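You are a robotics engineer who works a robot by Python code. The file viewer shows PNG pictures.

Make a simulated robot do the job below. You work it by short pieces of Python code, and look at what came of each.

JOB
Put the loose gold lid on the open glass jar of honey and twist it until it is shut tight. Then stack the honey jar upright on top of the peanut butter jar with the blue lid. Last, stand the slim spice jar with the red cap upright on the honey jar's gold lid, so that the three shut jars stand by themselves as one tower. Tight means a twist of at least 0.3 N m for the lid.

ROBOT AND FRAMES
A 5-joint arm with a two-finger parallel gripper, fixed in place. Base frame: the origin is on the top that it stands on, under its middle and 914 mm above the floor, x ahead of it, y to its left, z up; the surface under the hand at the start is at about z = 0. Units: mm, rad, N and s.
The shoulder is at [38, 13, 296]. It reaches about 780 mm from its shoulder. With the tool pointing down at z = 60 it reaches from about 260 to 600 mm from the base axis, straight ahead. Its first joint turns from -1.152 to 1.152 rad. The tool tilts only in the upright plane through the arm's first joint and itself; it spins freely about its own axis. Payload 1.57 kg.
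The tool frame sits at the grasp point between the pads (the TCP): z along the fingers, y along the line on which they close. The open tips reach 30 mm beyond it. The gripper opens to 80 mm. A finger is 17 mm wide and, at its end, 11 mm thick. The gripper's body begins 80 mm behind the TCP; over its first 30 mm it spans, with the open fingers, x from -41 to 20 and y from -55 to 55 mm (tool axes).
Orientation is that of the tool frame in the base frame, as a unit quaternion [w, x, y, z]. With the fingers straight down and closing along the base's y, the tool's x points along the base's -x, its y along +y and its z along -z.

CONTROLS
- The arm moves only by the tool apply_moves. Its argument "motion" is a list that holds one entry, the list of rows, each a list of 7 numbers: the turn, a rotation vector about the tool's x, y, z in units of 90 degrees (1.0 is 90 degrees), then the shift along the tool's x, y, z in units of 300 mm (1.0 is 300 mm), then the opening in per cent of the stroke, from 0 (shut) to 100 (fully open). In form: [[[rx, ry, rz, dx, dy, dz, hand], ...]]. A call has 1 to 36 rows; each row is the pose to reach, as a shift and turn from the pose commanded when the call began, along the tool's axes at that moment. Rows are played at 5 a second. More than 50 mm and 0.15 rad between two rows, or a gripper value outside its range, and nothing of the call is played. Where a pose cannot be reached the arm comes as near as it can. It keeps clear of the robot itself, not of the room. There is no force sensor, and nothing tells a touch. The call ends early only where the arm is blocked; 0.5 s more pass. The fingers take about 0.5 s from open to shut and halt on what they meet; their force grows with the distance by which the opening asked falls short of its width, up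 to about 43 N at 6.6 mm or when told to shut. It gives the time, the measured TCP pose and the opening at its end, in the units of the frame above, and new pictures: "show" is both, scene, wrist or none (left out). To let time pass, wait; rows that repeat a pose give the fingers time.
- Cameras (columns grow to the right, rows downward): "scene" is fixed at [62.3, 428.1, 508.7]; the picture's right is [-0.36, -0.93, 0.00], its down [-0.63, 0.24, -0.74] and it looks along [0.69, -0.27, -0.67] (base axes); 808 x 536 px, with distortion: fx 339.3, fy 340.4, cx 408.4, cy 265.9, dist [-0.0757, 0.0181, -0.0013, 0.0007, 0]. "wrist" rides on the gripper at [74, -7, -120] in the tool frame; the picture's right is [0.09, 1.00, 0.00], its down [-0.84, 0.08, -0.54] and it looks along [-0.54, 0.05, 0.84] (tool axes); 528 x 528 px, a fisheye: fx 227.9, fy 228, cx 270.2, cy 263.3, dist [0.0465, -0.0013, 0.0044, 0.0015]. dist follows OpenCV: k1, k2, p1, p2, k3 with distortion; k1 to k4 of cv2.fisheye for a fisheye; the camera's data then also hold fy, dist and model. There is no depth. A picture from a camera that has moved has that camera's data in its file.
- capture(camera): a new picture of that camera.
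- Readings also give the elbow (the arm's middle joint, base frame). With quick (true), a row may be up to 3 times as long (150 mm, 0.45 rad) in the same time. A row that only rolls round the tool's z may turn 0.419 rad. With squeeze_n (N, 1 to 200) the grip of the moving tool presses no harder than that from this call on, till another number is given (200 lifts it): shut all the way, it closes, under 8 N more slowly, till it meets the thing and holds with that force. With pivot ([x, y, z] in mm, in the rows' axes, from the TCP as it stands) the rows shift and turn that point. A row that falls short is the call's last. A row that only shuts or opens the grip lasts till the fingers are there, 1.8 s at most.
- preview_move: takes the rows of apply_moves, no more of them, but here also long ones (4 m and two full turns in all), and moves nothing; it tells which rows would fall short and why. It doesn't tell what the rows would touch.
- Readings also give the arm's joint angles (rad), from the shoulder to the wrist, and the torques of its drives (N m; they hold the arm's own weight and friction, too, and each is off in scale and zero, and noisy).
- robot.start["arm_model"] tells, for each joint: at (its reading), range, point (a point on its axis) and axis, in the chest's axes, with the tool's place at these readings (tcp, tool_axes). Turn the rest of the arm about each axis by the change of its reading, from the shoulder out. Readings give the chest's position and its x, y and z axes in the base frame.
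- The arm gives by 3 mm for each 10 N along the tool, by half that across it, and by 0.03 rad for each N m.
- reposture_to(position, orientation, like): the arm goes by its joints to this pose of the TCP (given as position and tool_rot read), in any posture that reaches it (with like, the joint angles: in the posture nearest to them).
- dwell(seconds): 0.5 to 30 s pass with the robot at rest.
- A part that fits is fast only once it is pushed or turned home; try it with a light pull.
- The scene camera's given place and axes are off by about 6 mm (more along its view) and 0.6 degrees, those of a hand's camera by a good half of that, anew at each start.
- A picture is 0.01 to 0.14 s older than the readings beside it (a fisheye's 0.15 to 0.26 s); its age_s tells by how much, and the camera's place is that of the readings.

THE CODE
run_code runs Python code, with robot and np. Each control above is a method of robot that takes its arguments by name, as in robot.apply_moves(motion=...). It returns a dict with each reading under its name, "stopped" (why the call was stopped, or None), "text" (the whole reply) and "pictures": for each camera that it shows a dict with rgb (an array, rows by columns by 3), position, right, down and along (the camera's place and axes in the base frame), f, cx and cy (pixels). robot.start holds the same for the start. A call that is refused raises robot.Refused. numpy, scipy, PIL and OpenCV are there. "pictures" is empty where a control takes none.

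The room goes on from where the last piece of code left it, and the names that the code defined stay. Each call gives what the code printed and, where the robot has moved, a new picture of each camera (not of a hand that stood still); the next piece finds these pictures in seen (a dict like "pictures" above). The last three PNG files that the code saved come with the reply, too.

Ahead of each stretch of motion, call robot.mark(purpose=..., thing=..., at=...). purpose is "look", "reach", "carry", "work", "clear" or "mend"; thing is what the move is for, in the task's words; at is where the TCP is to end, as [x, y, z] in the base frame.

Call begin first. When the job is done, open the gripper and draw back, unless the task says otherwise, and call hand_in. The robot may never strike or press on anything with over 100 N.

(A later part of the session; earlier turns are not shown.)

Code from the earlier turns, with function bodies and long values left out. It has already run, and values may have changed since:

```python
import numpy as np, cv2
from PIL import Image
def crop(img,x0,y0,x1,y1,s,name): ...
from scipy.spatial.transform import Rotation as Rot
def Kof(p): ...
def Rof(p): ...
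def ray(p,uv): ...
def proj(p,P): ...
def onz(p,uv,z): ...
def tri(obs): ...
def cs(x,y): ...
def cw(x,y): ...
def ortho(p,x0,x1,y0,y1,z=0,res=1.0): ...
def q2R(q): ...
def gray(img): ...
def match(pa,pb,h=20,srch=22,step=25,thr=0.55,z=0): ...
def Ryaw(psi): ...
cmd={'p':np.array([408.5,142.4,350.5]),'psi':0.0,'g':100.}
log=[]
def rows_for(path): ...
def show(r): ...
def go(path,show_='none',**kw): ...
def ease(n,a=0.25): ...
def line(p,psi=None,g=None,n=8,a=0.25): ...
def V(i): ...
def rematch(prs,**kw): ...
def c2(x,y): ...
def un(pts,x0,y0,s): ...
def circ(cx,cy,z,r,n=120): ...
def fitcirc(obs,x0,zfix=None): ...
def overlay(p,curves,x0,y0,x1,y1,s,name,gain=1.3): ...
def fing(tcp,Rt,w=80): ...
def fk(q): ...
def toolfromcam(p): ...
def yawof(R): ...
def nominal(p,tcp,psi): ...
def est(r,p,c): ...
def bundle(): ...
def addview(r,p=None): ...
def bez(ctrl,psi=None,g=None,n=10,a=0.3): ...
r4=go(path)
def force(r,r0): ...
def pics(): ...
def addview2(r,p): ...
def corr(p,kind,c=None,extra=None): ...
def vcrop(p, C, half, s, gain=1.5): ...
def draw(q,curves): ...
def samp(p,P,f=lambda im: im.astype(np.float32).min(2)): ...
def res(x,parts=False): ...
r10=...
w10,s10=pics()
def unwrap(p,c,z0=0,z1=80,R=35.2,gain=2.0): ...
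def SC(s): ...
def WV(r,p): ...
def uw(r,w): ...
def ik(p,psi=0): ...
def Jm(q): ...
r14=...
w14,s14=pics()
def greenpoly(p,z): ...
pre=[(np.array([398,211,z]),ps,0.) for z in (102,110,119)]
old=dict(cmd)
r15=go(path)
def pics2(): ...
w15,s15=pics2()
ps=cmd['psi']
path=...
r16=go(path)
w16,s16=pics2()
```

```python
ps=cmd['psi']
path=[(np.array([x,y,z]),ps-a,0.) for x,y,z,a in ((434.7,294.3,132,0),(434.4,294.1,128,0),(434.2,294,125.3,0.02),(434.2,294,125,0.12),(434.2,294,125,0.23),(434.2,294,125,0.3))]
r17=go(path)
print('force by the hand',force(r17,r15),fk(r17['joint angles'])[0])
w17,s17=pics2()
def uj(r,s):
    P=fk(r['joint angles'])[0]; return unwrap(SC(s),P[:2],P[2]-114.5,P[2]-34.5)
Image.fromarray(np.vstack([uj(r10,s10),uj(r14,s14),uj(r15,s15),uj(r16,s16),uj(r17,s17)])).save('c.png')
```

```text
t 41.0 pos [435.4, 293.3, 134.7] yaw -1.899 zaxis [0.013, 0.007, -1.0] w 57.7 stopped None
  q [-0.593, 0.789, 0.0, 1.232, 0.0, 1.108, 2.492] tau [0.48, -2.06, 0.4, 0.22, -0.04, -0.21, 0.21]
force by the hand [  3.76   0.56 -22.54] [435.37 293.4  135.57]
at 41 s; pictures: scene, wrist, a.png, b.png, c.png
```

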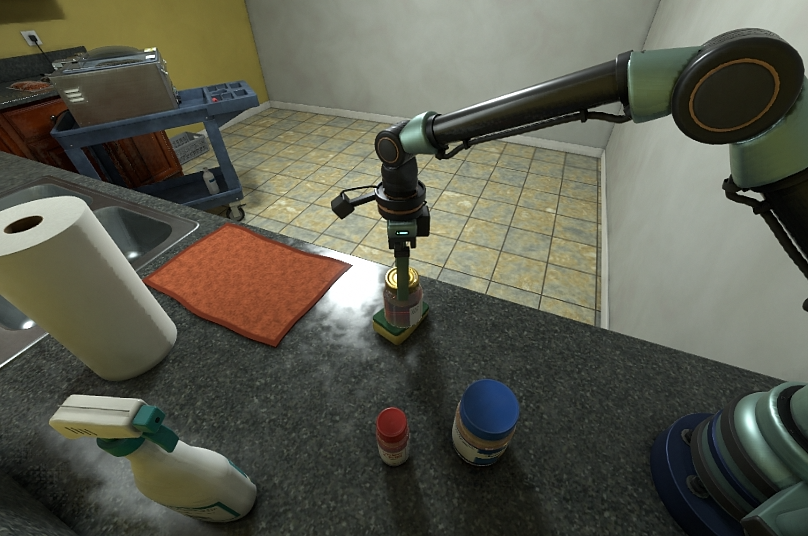

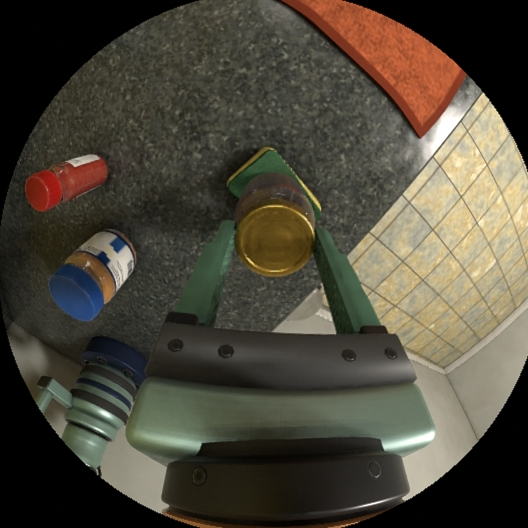

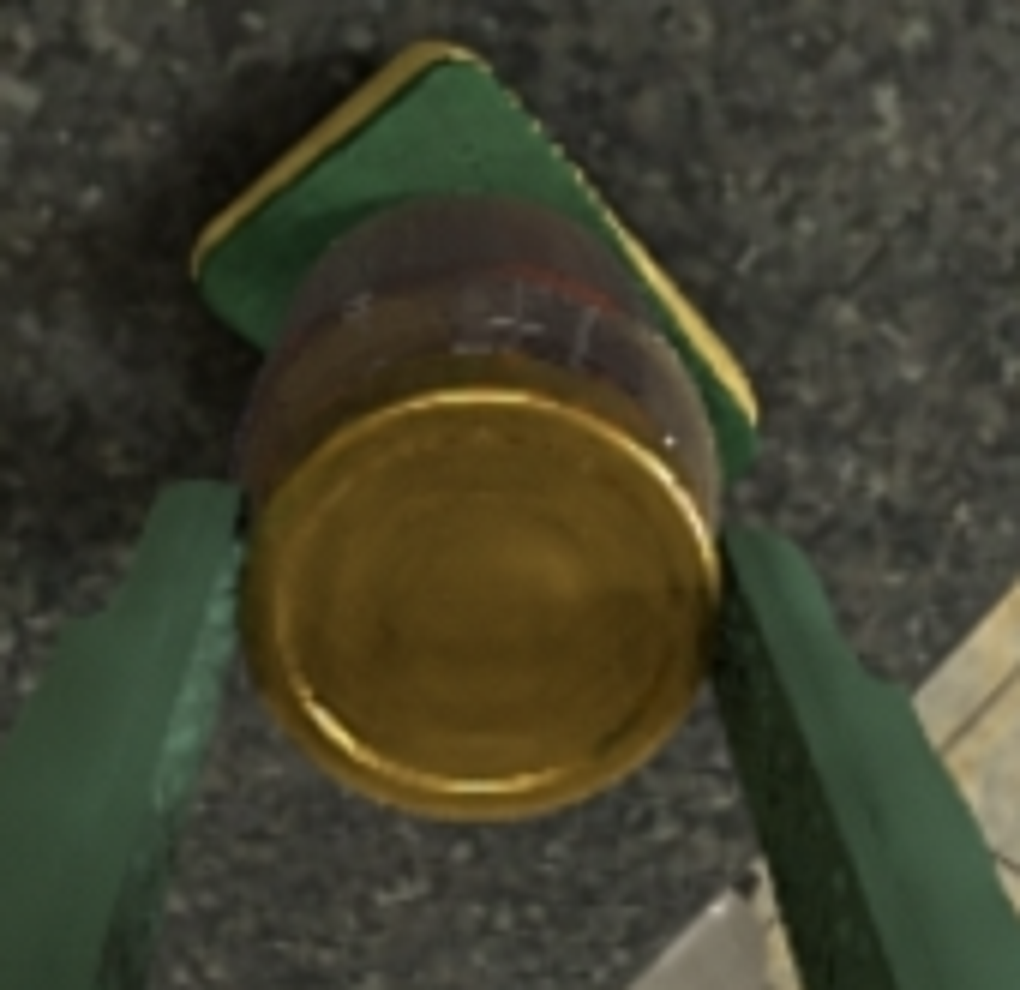

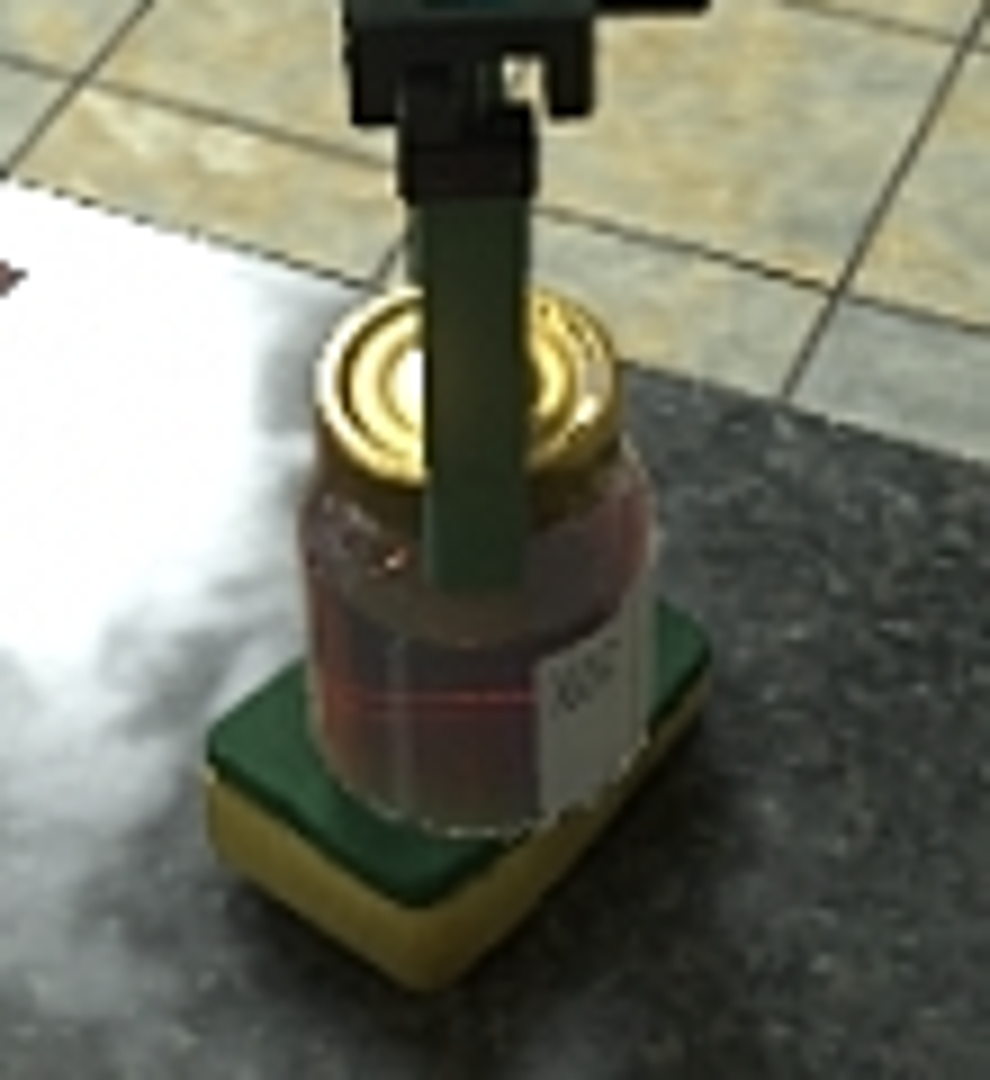

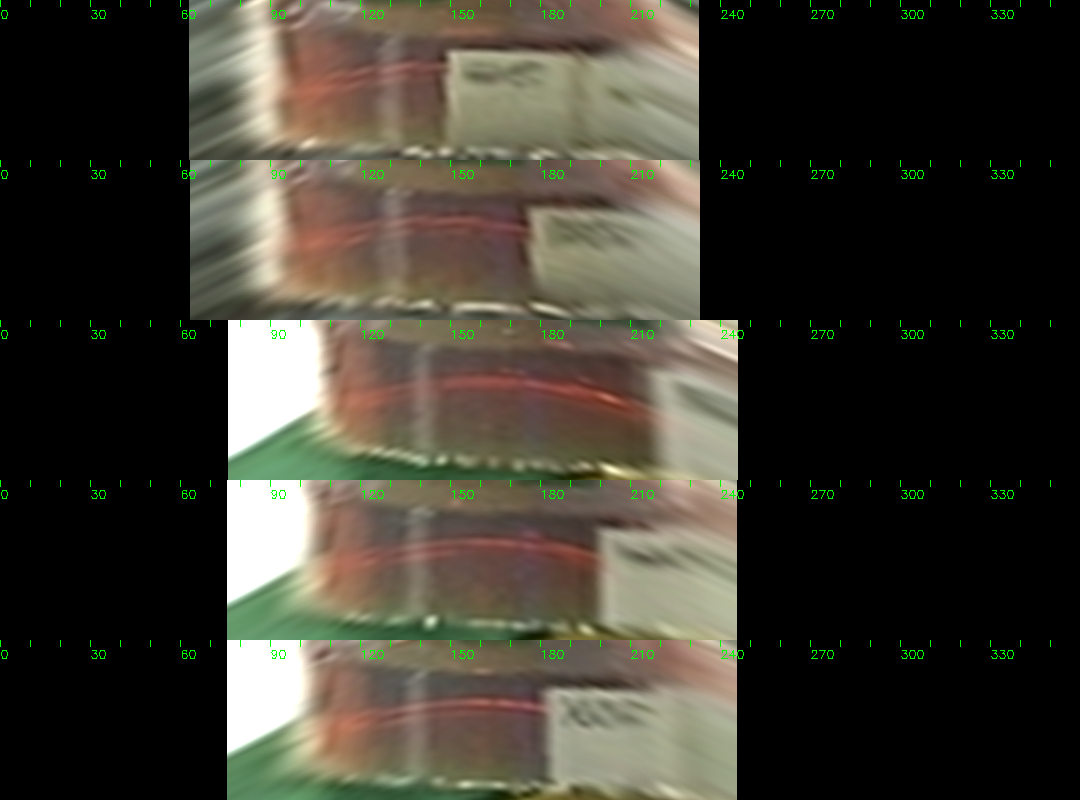

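```python
ps=cmd['psi']
path=[(np.array([x,y,z]),ps-a,0.) for x,y,z,a in ((434.2,294.1,122,0.0),(434.1,294.1,117.5,0.01),(434,294.1,113.5,0.04),(434,294.1,113,0.13),(434,294.1,113,0.22))]
r18=go(path)
print('force by the hand',force(r18,r15),fk(r18['joint angles'])[0])
w18,s18=pics2()
Image.fromarray(np.vstack([uj(r17,s17),uj(r18,s18)])).save('c.png')
```

```text
t 42.6 pos [436.6, 295.4, 129.0] yaw -2.118 zaxis [0.01, 0.006, -1.0] w 57.7 stopped None
  q [-0.595, 0.81, 0.0, 1.218, 0.0, 1.103, 2.714] tau [0.33, 6.53, 0.35, 2.6, -0.05, -0.45, 0.33]
force by the hand [  8.46   4.1  -41.03] [436.61 295.5  129.36]
at 43 s; pictures: scene, wrist, a.png, b.png, c.png
```

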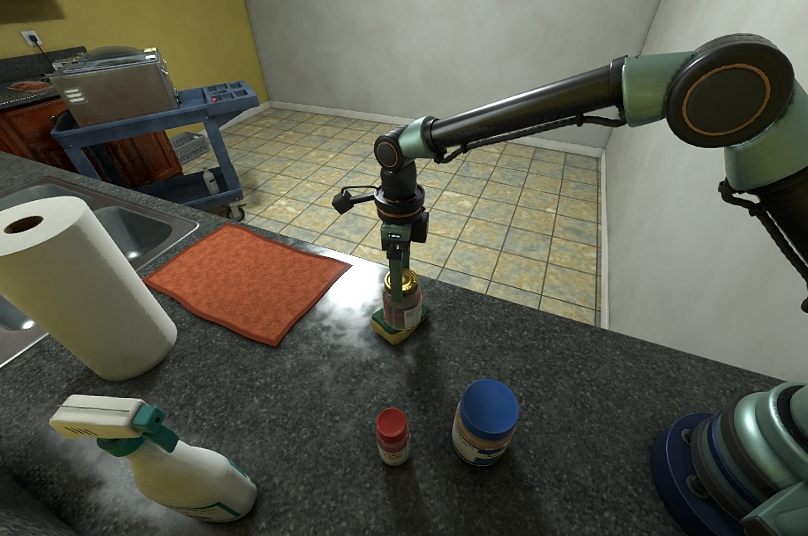

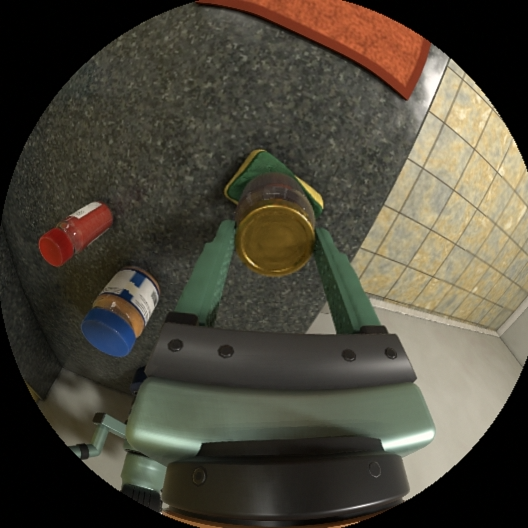

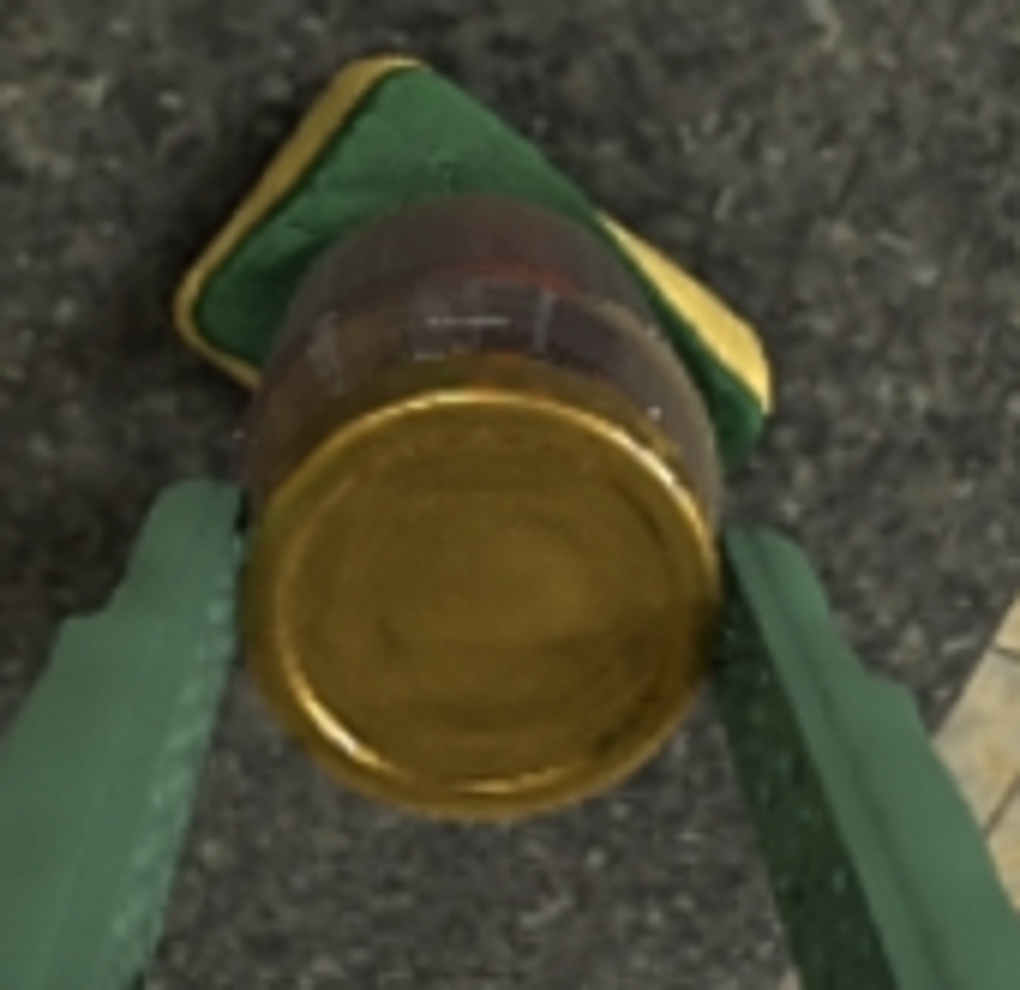

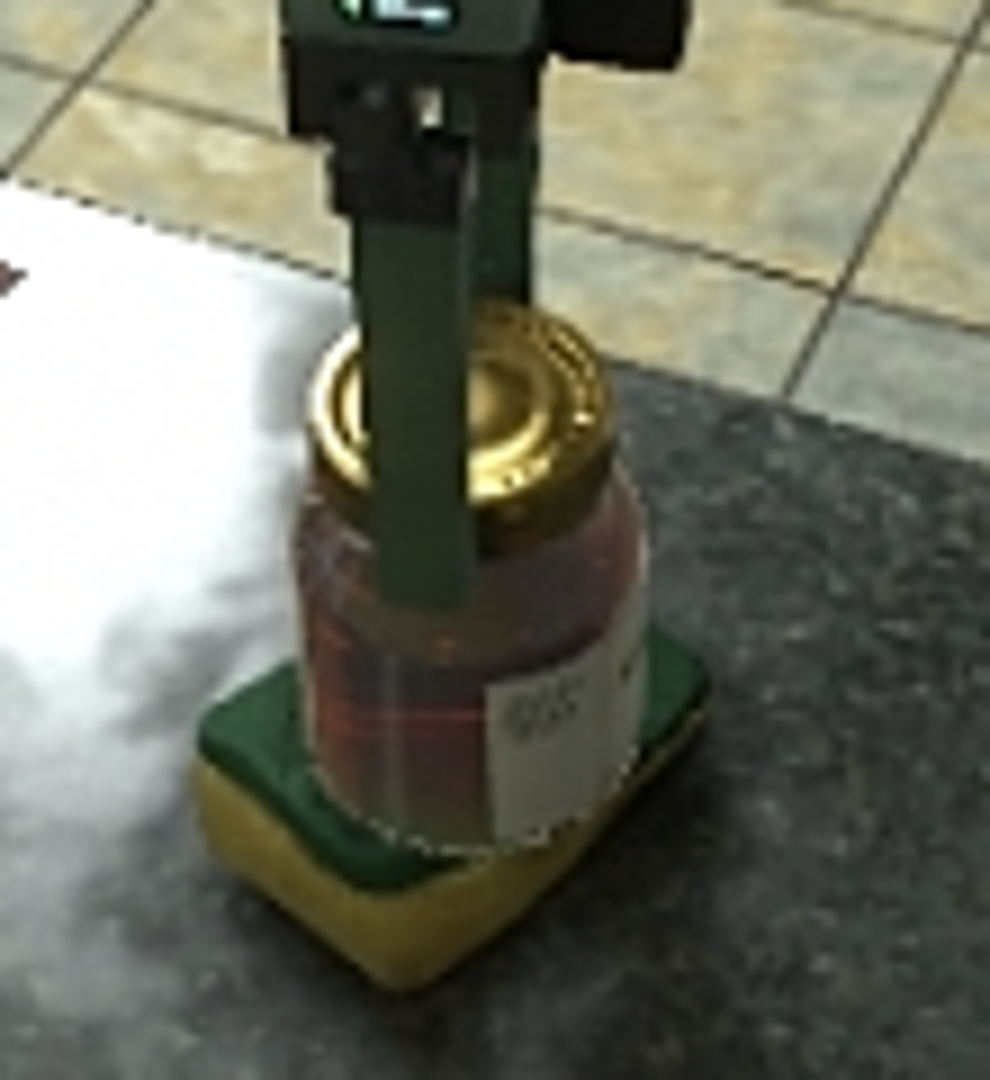

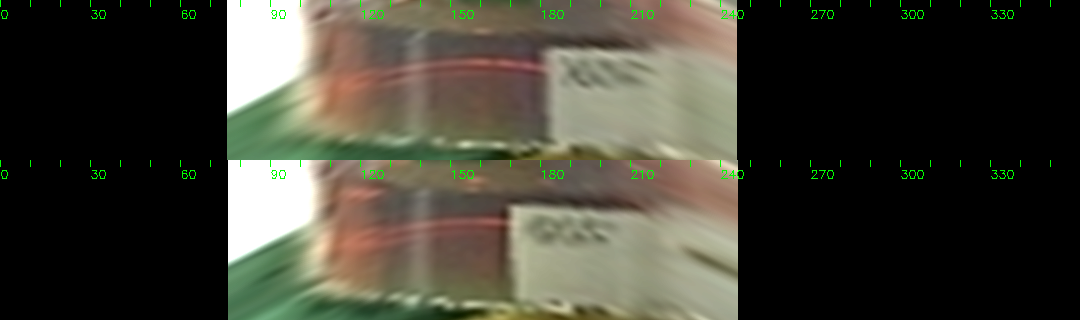

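```python
ps=cmd['psi']
path=[(np.array([x,y,z]),ps-a,0.) for x,y,z,a in ((434,294.1,111.8,0.1),(434,294.1,111.3,0.22))]
print(robot.preview_move(motion=[rows_for(path)])['text'])
r19=go(path)
print('force by the hand',force(r19,r15),fk(r19['joint angles'])[0])
w19,s19=pics2()
Image.fromarray(np.vstack([uj(r17,s17),uj(r18,s18),uj(r19,s19)])).save('c.png')
```

```text
every row is in reach
t 43.3 pos [436.2, 295.4, 129.0] yaw -2.340 zaxis [0.014, 0.008, -1.0] w 57.7 stopped None
  q [-0.595, 0.806, 0.0, 1.227, 0.0, 1.091, 2.934] tau [0.21, 8.12, 0.29, 3.59, -0.02, -0.38, 0.35]
force by the hand [  8.29   4.26 -44.29] [436.86 295.67 128.78]
at 43 s; pictures: scene, wrist, a.png, b.png, c.png
```

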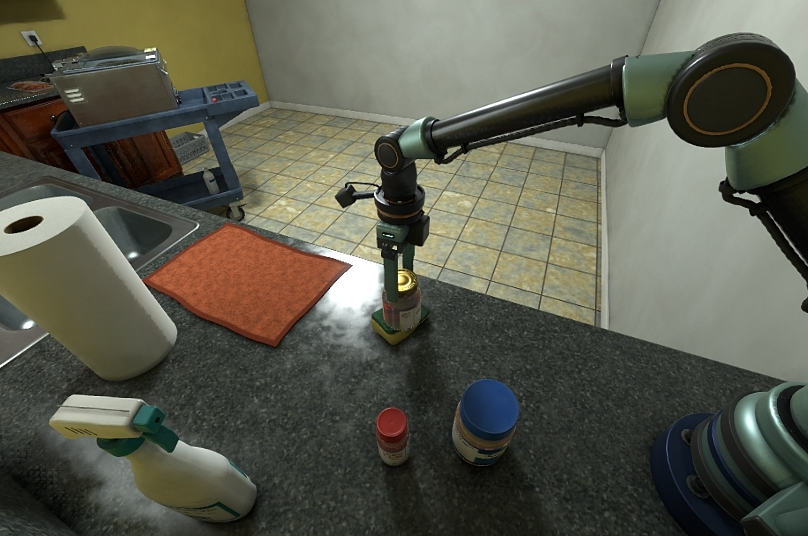

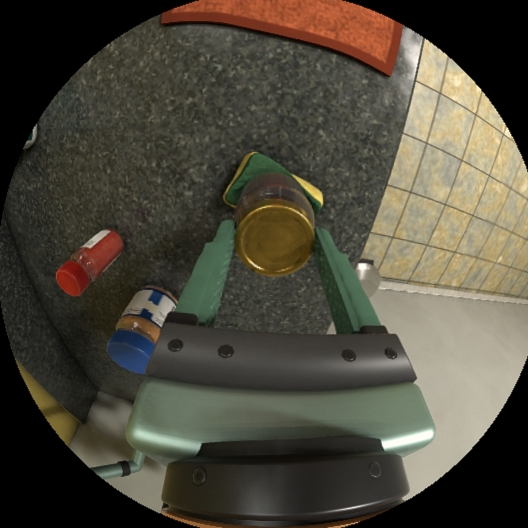

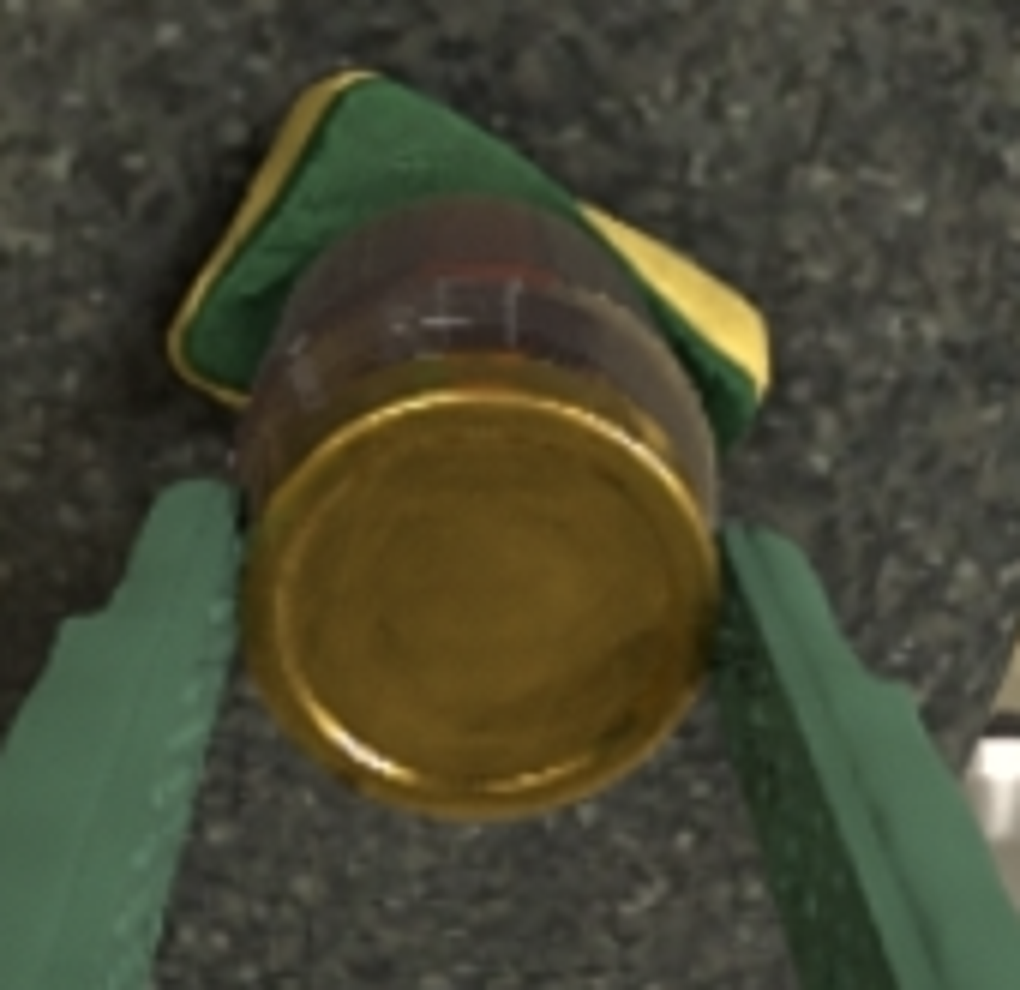

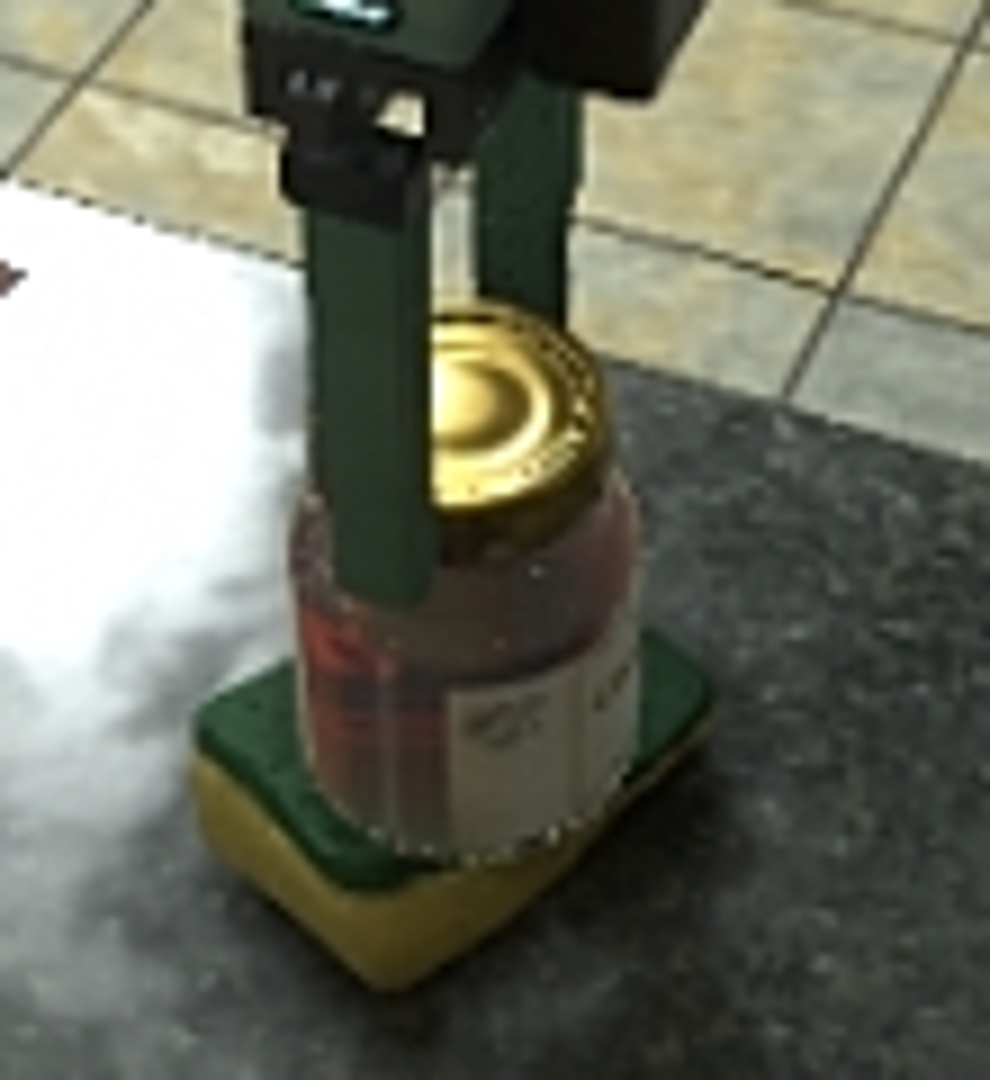

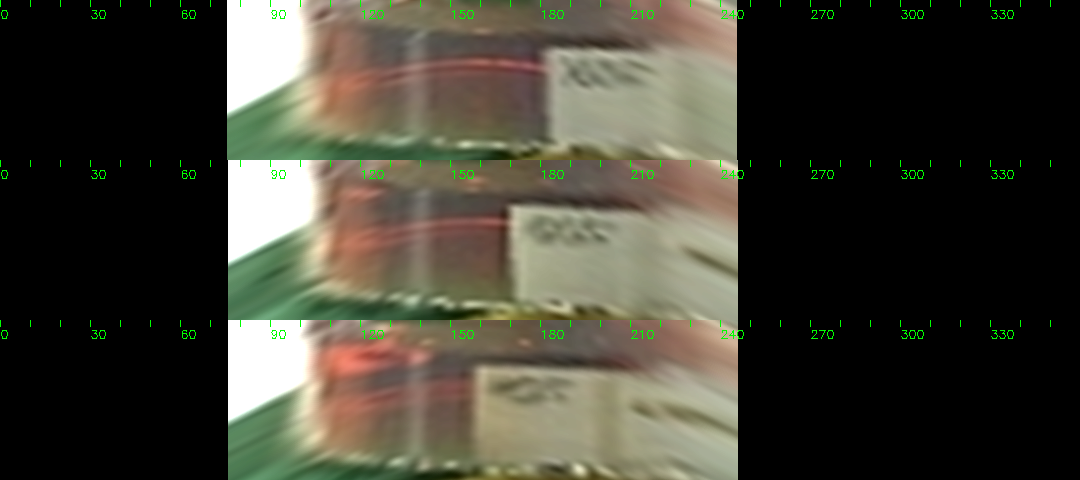

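```python
cmd['t']=0.0
def Rfull(p,psi,t):
    az=np.arctan2(p[1],p[0])
    return Rot.from_rotvec(np.array([np.sin(az),-np.cos(az),0])*t).as_matrix()@Ryaw(psi)   # t>0: tips outward
def rows_for(path):
    Rc=Rfull(cmd['p'],cmd['psi'],cmd['t']); rows=[]
    for e in path:
        p,psi,g=e[:3]; t=e[3] if len(e)>3 else 0.
        d=Rc.T@(np.array(p,float)-cmd['p'])/300
        if t==0 and cmd['t']==0: rv=np.array([0,0,-(psi-cmd['psi'])])
        else: rv=Rot.from_matrix(Rc.T@Rfull(p,psi,t)).as_rotvec()
        rows.append([*map(float,rv/(np.pi/2)),*map(float,d),float(g)])
    return rows
def go(path,show_='none',**kw):
    r=robot.apply_moves(motion=[rows_for(path)],show=show_,**kw)
    e=path[-1]; cmd.update(p=np.array(e[0],float),psi=e[1],g=e[2],t=e[3] if len(e)>3 else 0.)
    log.append(r); show(r); return r
print(Rfull(np.array([320,250,0.]),-1,0.02)[:,2]*1000)
ps=cmd['psi']; old=dict(cmd)
pre=[(np.array([434.5,294.4,z]),ps,0.) for z in (117,127,139,151)]
cmd['p']=pre[-1][0]
path=pre+bez([[434,294,178],[320,250,185],[320,250,160],[320,250,119]],psi=-1.0,n=11,a=0.12)
path+=[(np.array([320,250,117.]),-1.04,0.)]
cmd.update(old)
for p,psi,g in path: print(p,round(psi,2),'jar bottom',round(p[2]-114.5),'gap to sponge side',round(float((np.array([438,238])-p[:2])@[.819,.574]-35)))
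print(np.abs(np.diff([q[1] for q in path])).max())
print(robot.preview_move(motion=[rows_for(path)])['text'])
```

```text
[  15.76   12.31 -999.8 ]
[434.5 294.4 117. ] -2.35 jar bottom 2 gap to sponge side -65
[434.5 294.4 127. ] -2.35 jar bottom 12 gap to sponge side -65
[434.5 294.4 139. ] -2.35 jar bottom 24 gap to sponge side -65
[434.5 294.4 151. ] -2.35 jar bottom 36 gap to sponge side -65
[432.3  293.51 156.81] -2.3 jar bottom 42 gap to sponge side -62
[419.01 288.31 165.54] -2.16 jar bottom 51 gap to sponge side -48
[403.82 282.42 169.96] -2.02 jar bottom 55 gap to sponge side -33
[388.21 276.37 172.19] -1.88 jar bottom 58 gap to sponge side -16
[372.46 270.27 172.6 ] -1.74 jar bottom 58 gap to sponge side 0
[356.79 264.21 170.97] -1.61 jar bottom 56 gap to sponge side 16
[341.64 258.36 166.42] -1.47 jar bottom 52 gap to sponge side 32
[328.66 253.34 157.07] -1.33 jar bottom 43 gap to sponge side 46
[321.57 250.6  142.19] -1.19 jar bottom 28 gap to sponge side 53
[320.03 250.01 125.4 ] -1.05 jar bottom 11 gap to sponge side 55
[320. 250. 119.] -1.0 jar bottom 4 gap to sponge side 55
[320. 250. 117.] -1.04 jar bottom 2 gap to sponge side 55
0.13835403726708106
every row is in reach
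at 43 s; pictures: scene, wrist
```

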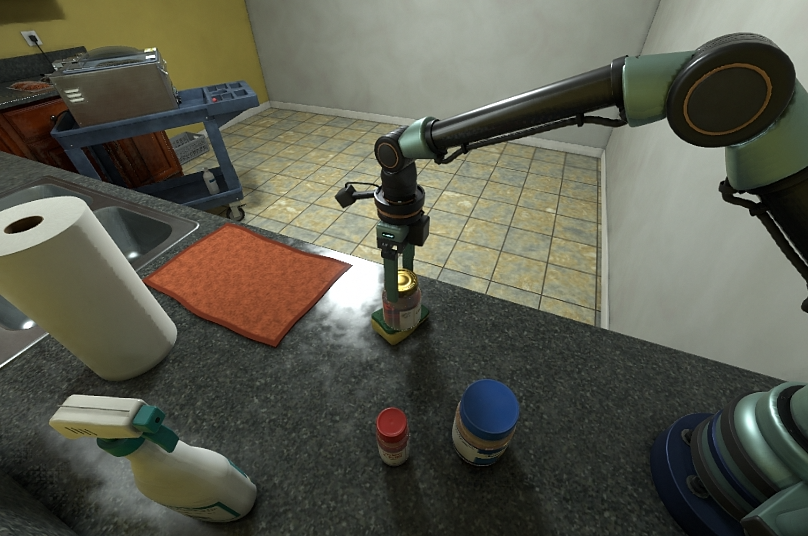

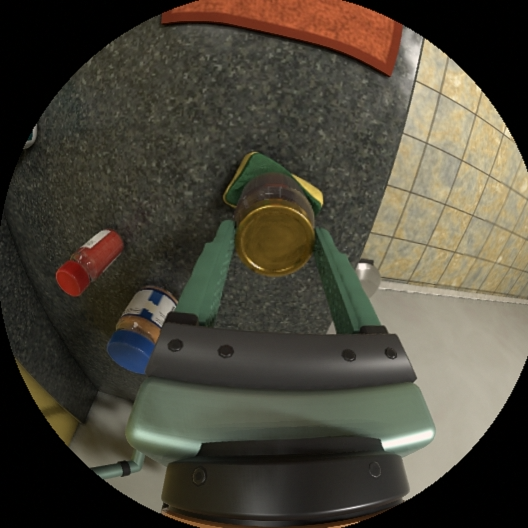

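```python
robot.mark(purpose='carry',thing='honey jar',at=[320,250,115])
r20=go(path)
def pics3():
    w=robot.capture(camera='wrist')['pictures']['wrist']; s=robot.capture(camera='scene')['pictures']['scene']
    crop(w['rgb'],195,140,365,305,6,'a.png'); crop(s['rgb'],360,270,520,410,7,'b.png'); return w,s
w20,s20=pics3()
print('sponge',greenpoly(WV(r20,w20),31))
```

```text
t 46.7 pos [319.5, 250.2, 117.0] yaw -1.038 zaxis [0.003, 0.001, -1.0] w 57.7 stopped None
  q [-0.665, 0.426, 0.0, 1.897, 0.0, 0.819, 1.705] tau [-0.02, -9.84, 0.09, -3.54, -0.03, -0.07, 0.02]
sponge [437.26 293.9   92.49  62.89  64.5 ]
at 47 s; pictures: scene, wrist, a.png, b.png
```

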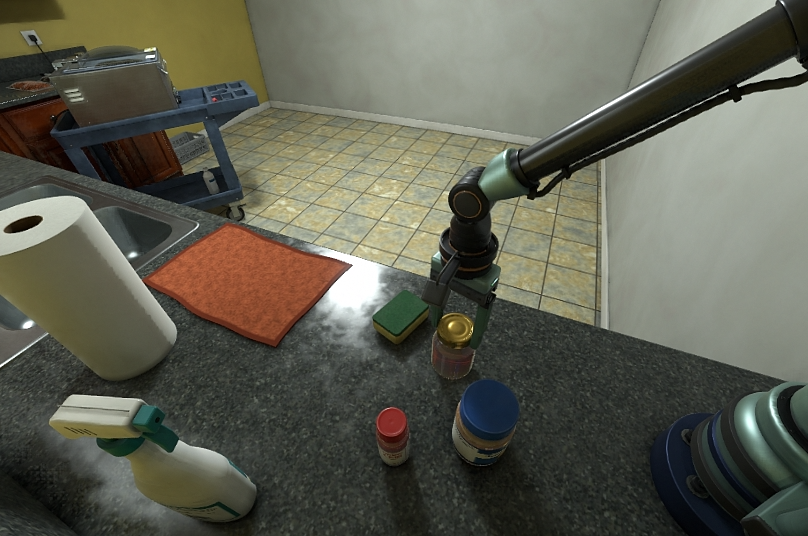

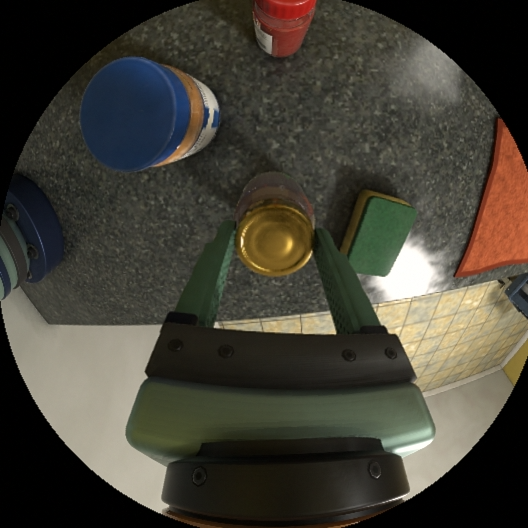

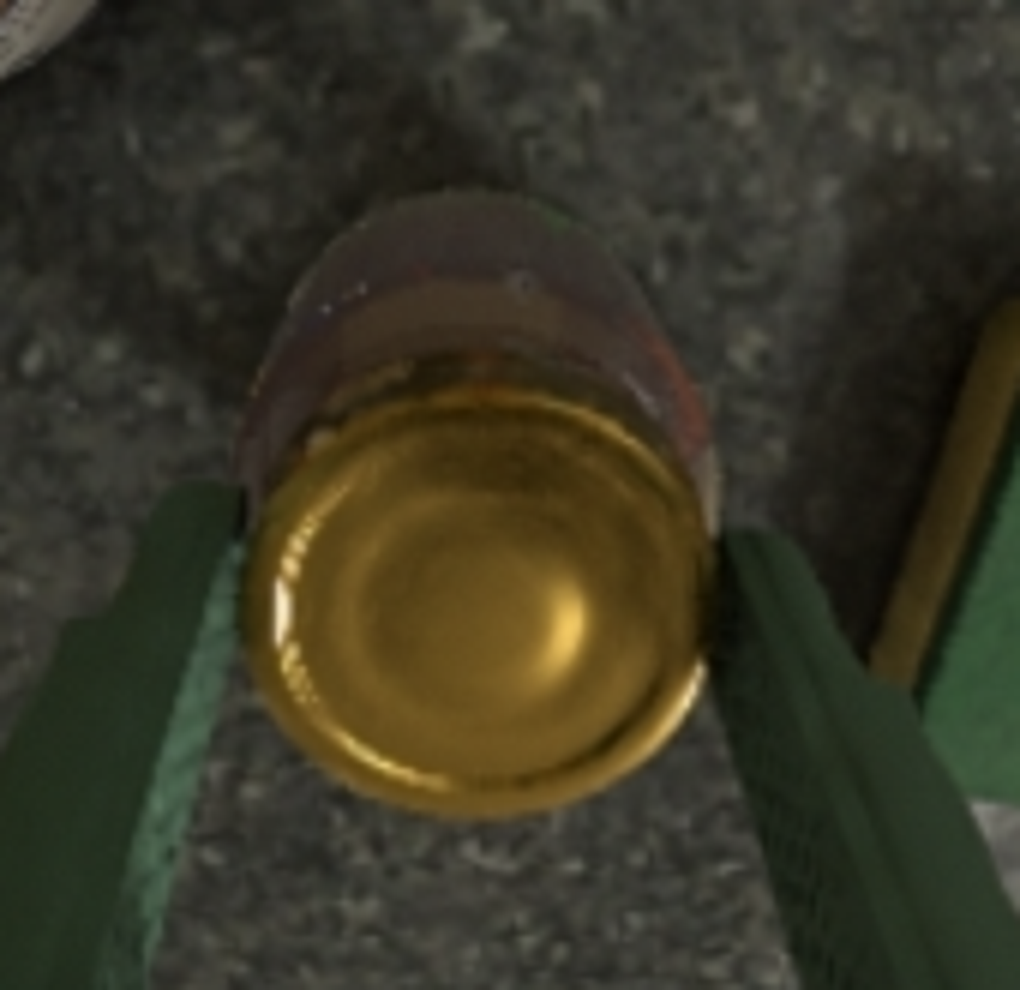

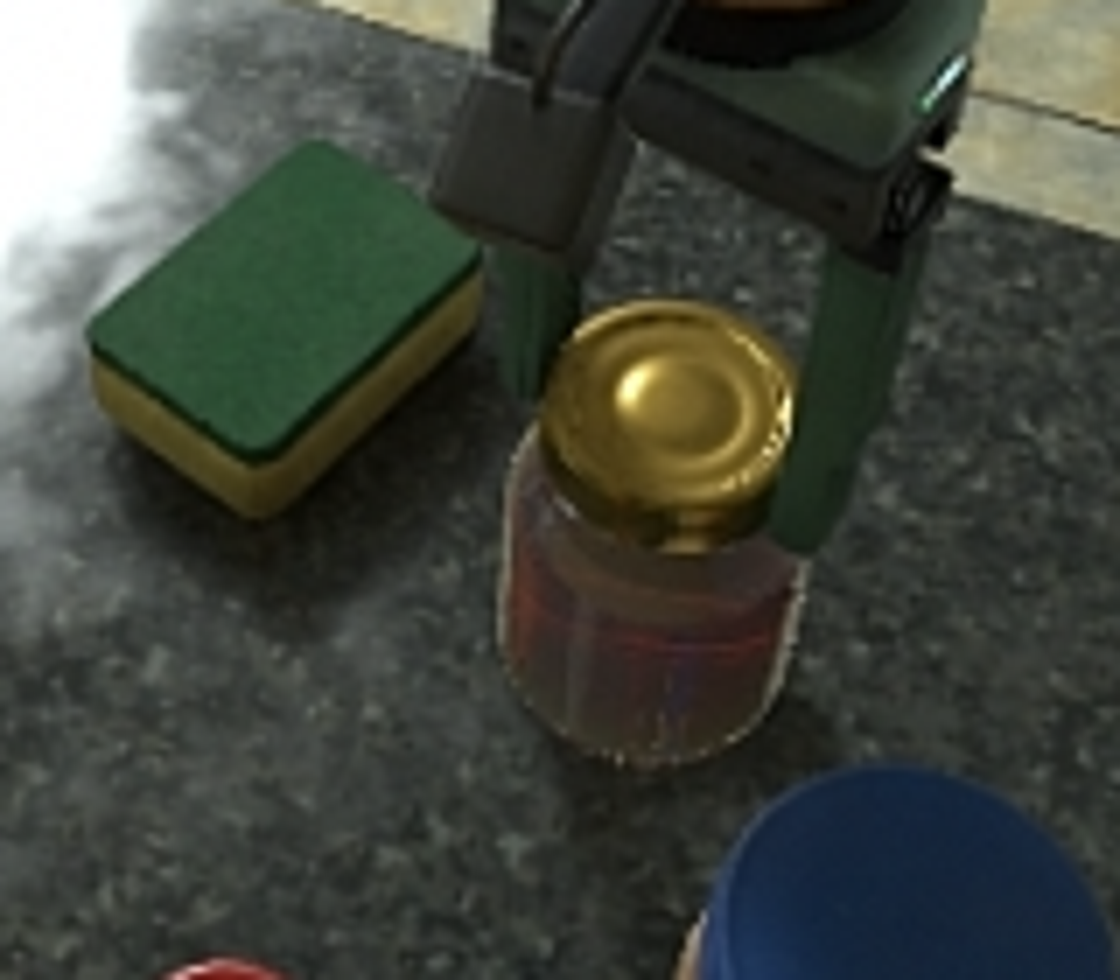

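```python
robot.mark(purpose='work',thing='gold lid',at=[320,250,114])
u=np.array([320,250,0.])/np.hypot(320,250)
def pr(e,psi,kt=0.00085,kr=0.22): return (np.array([320,250,114.5-e])-u*kr*max(e,0),psi,0.,-kt*max(e,0))
ps=cmd['psi']
path=[pr(e,ps-a) for e,a in ((2,0.0),(6.5,0.02),(10.5,0.05),(13.5,0.10),(15.8,0.16),(17.3,0.23),(18,0.31))]
print(robot.preview_move(motion=[rows_for(path)])['text'])
r21=go(path)
print('force by the hand',force(r21,r20),fk(r21['joint angles'])[0])
w21,s21=pics3()
```

```text
every row is in reach
t 48.5 pos [320.3, 250.2, 113.5] yaw -1.340 zaxis [0.003, 0.0, -1.0] w 57.3 stopped None
  q [-0.665, 0.435, 0.0, 1.899, 0.0, 0.806, 2.002] tau [0.24, 8.42, 0.22, 4.56, 0.0, 0.04, 0.34]
force by the hand [  5.84   3.76 -51.35] [319.17 250.28 112.84]
at 48 s; pictures: scene, wrist, a.png, b.png
```

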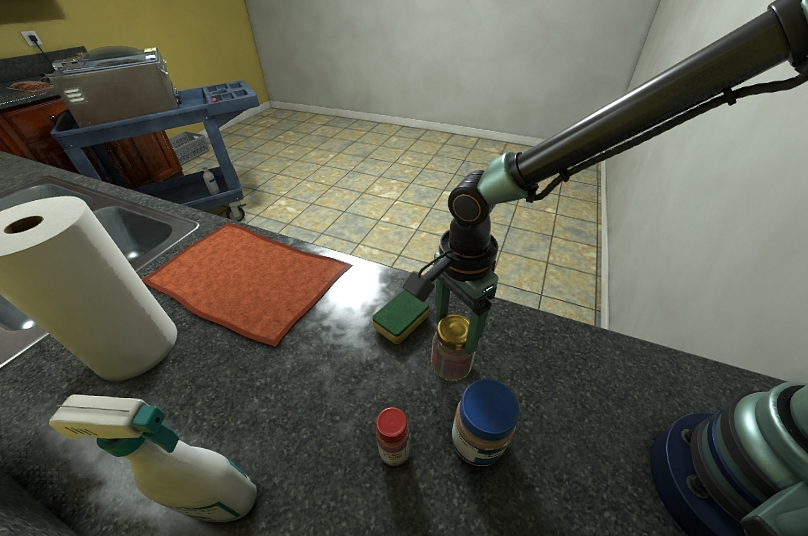

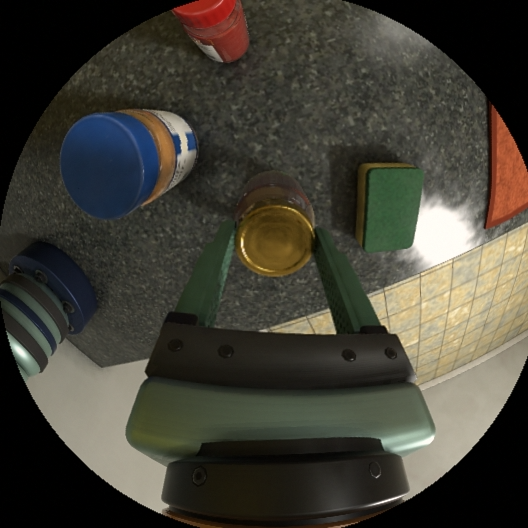

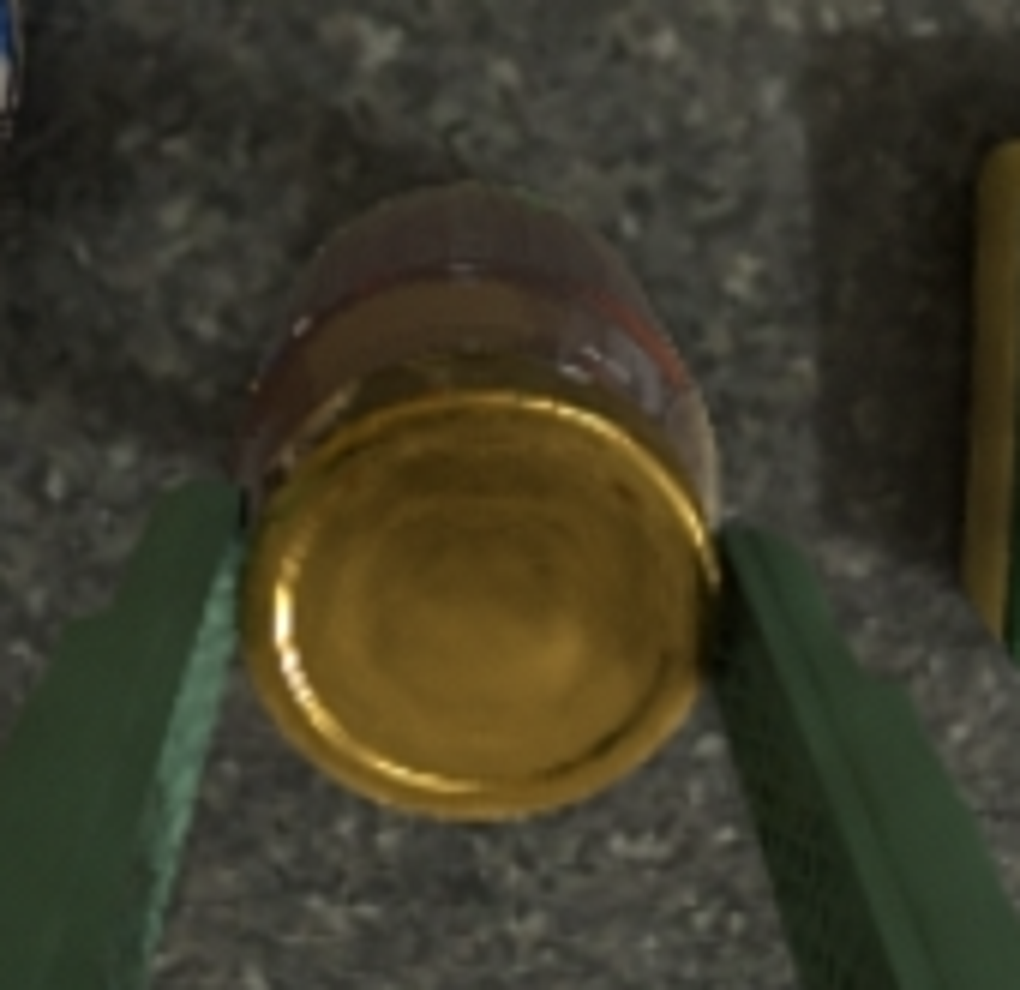

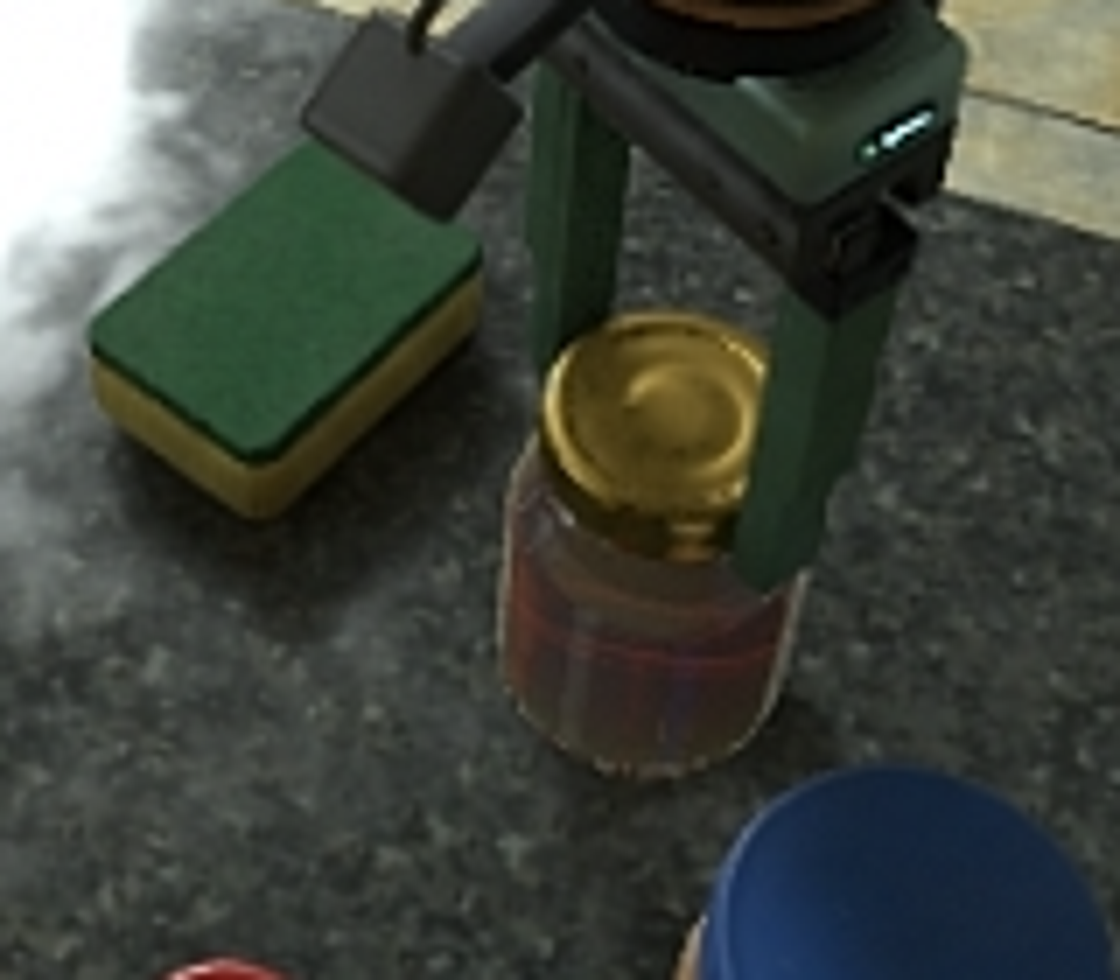

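```python
ps=cmd['psi']
path=[pr(e,ps-a) for e,a in ((19.8,0.06),(21.4,0.14),(22,0.24),(22,0.32))]
r22=go(path)
print('force by the hand',force(r22,r20),fk(r22['joint angles'])[0])
w22,s22=pics3()
def uj(r,s,h=113.5):
    P=fk(r['joint angles'])[0]; return unwrap(SC(s),P[:2],max(0,P[2]-h),max(0,P[2]-h)+80)[:160]
Image.fromarray(np.vstack([uj(r21,s21),uj(r22,s22)])).save('c.png')
```

```text
t 49.6 pos [321.4, 250.6, 111.1] yaw -1.654 zaxis [0.0, 0.0, -1.0] w 57.3 stopped None
  q [-0.661, 0.445, 0.0, 1.892, 0.0, 0.805, 2.318] tau [-0.56, 9.83, 0.18, 4.49, -0.02, -0.26, 0.34]
force by the hand [  6.45   6.7  -55.95] [321.14 249.76 110.83]
at 50 s; pictures: scene, wrist, a.png, b.png, c.png
```

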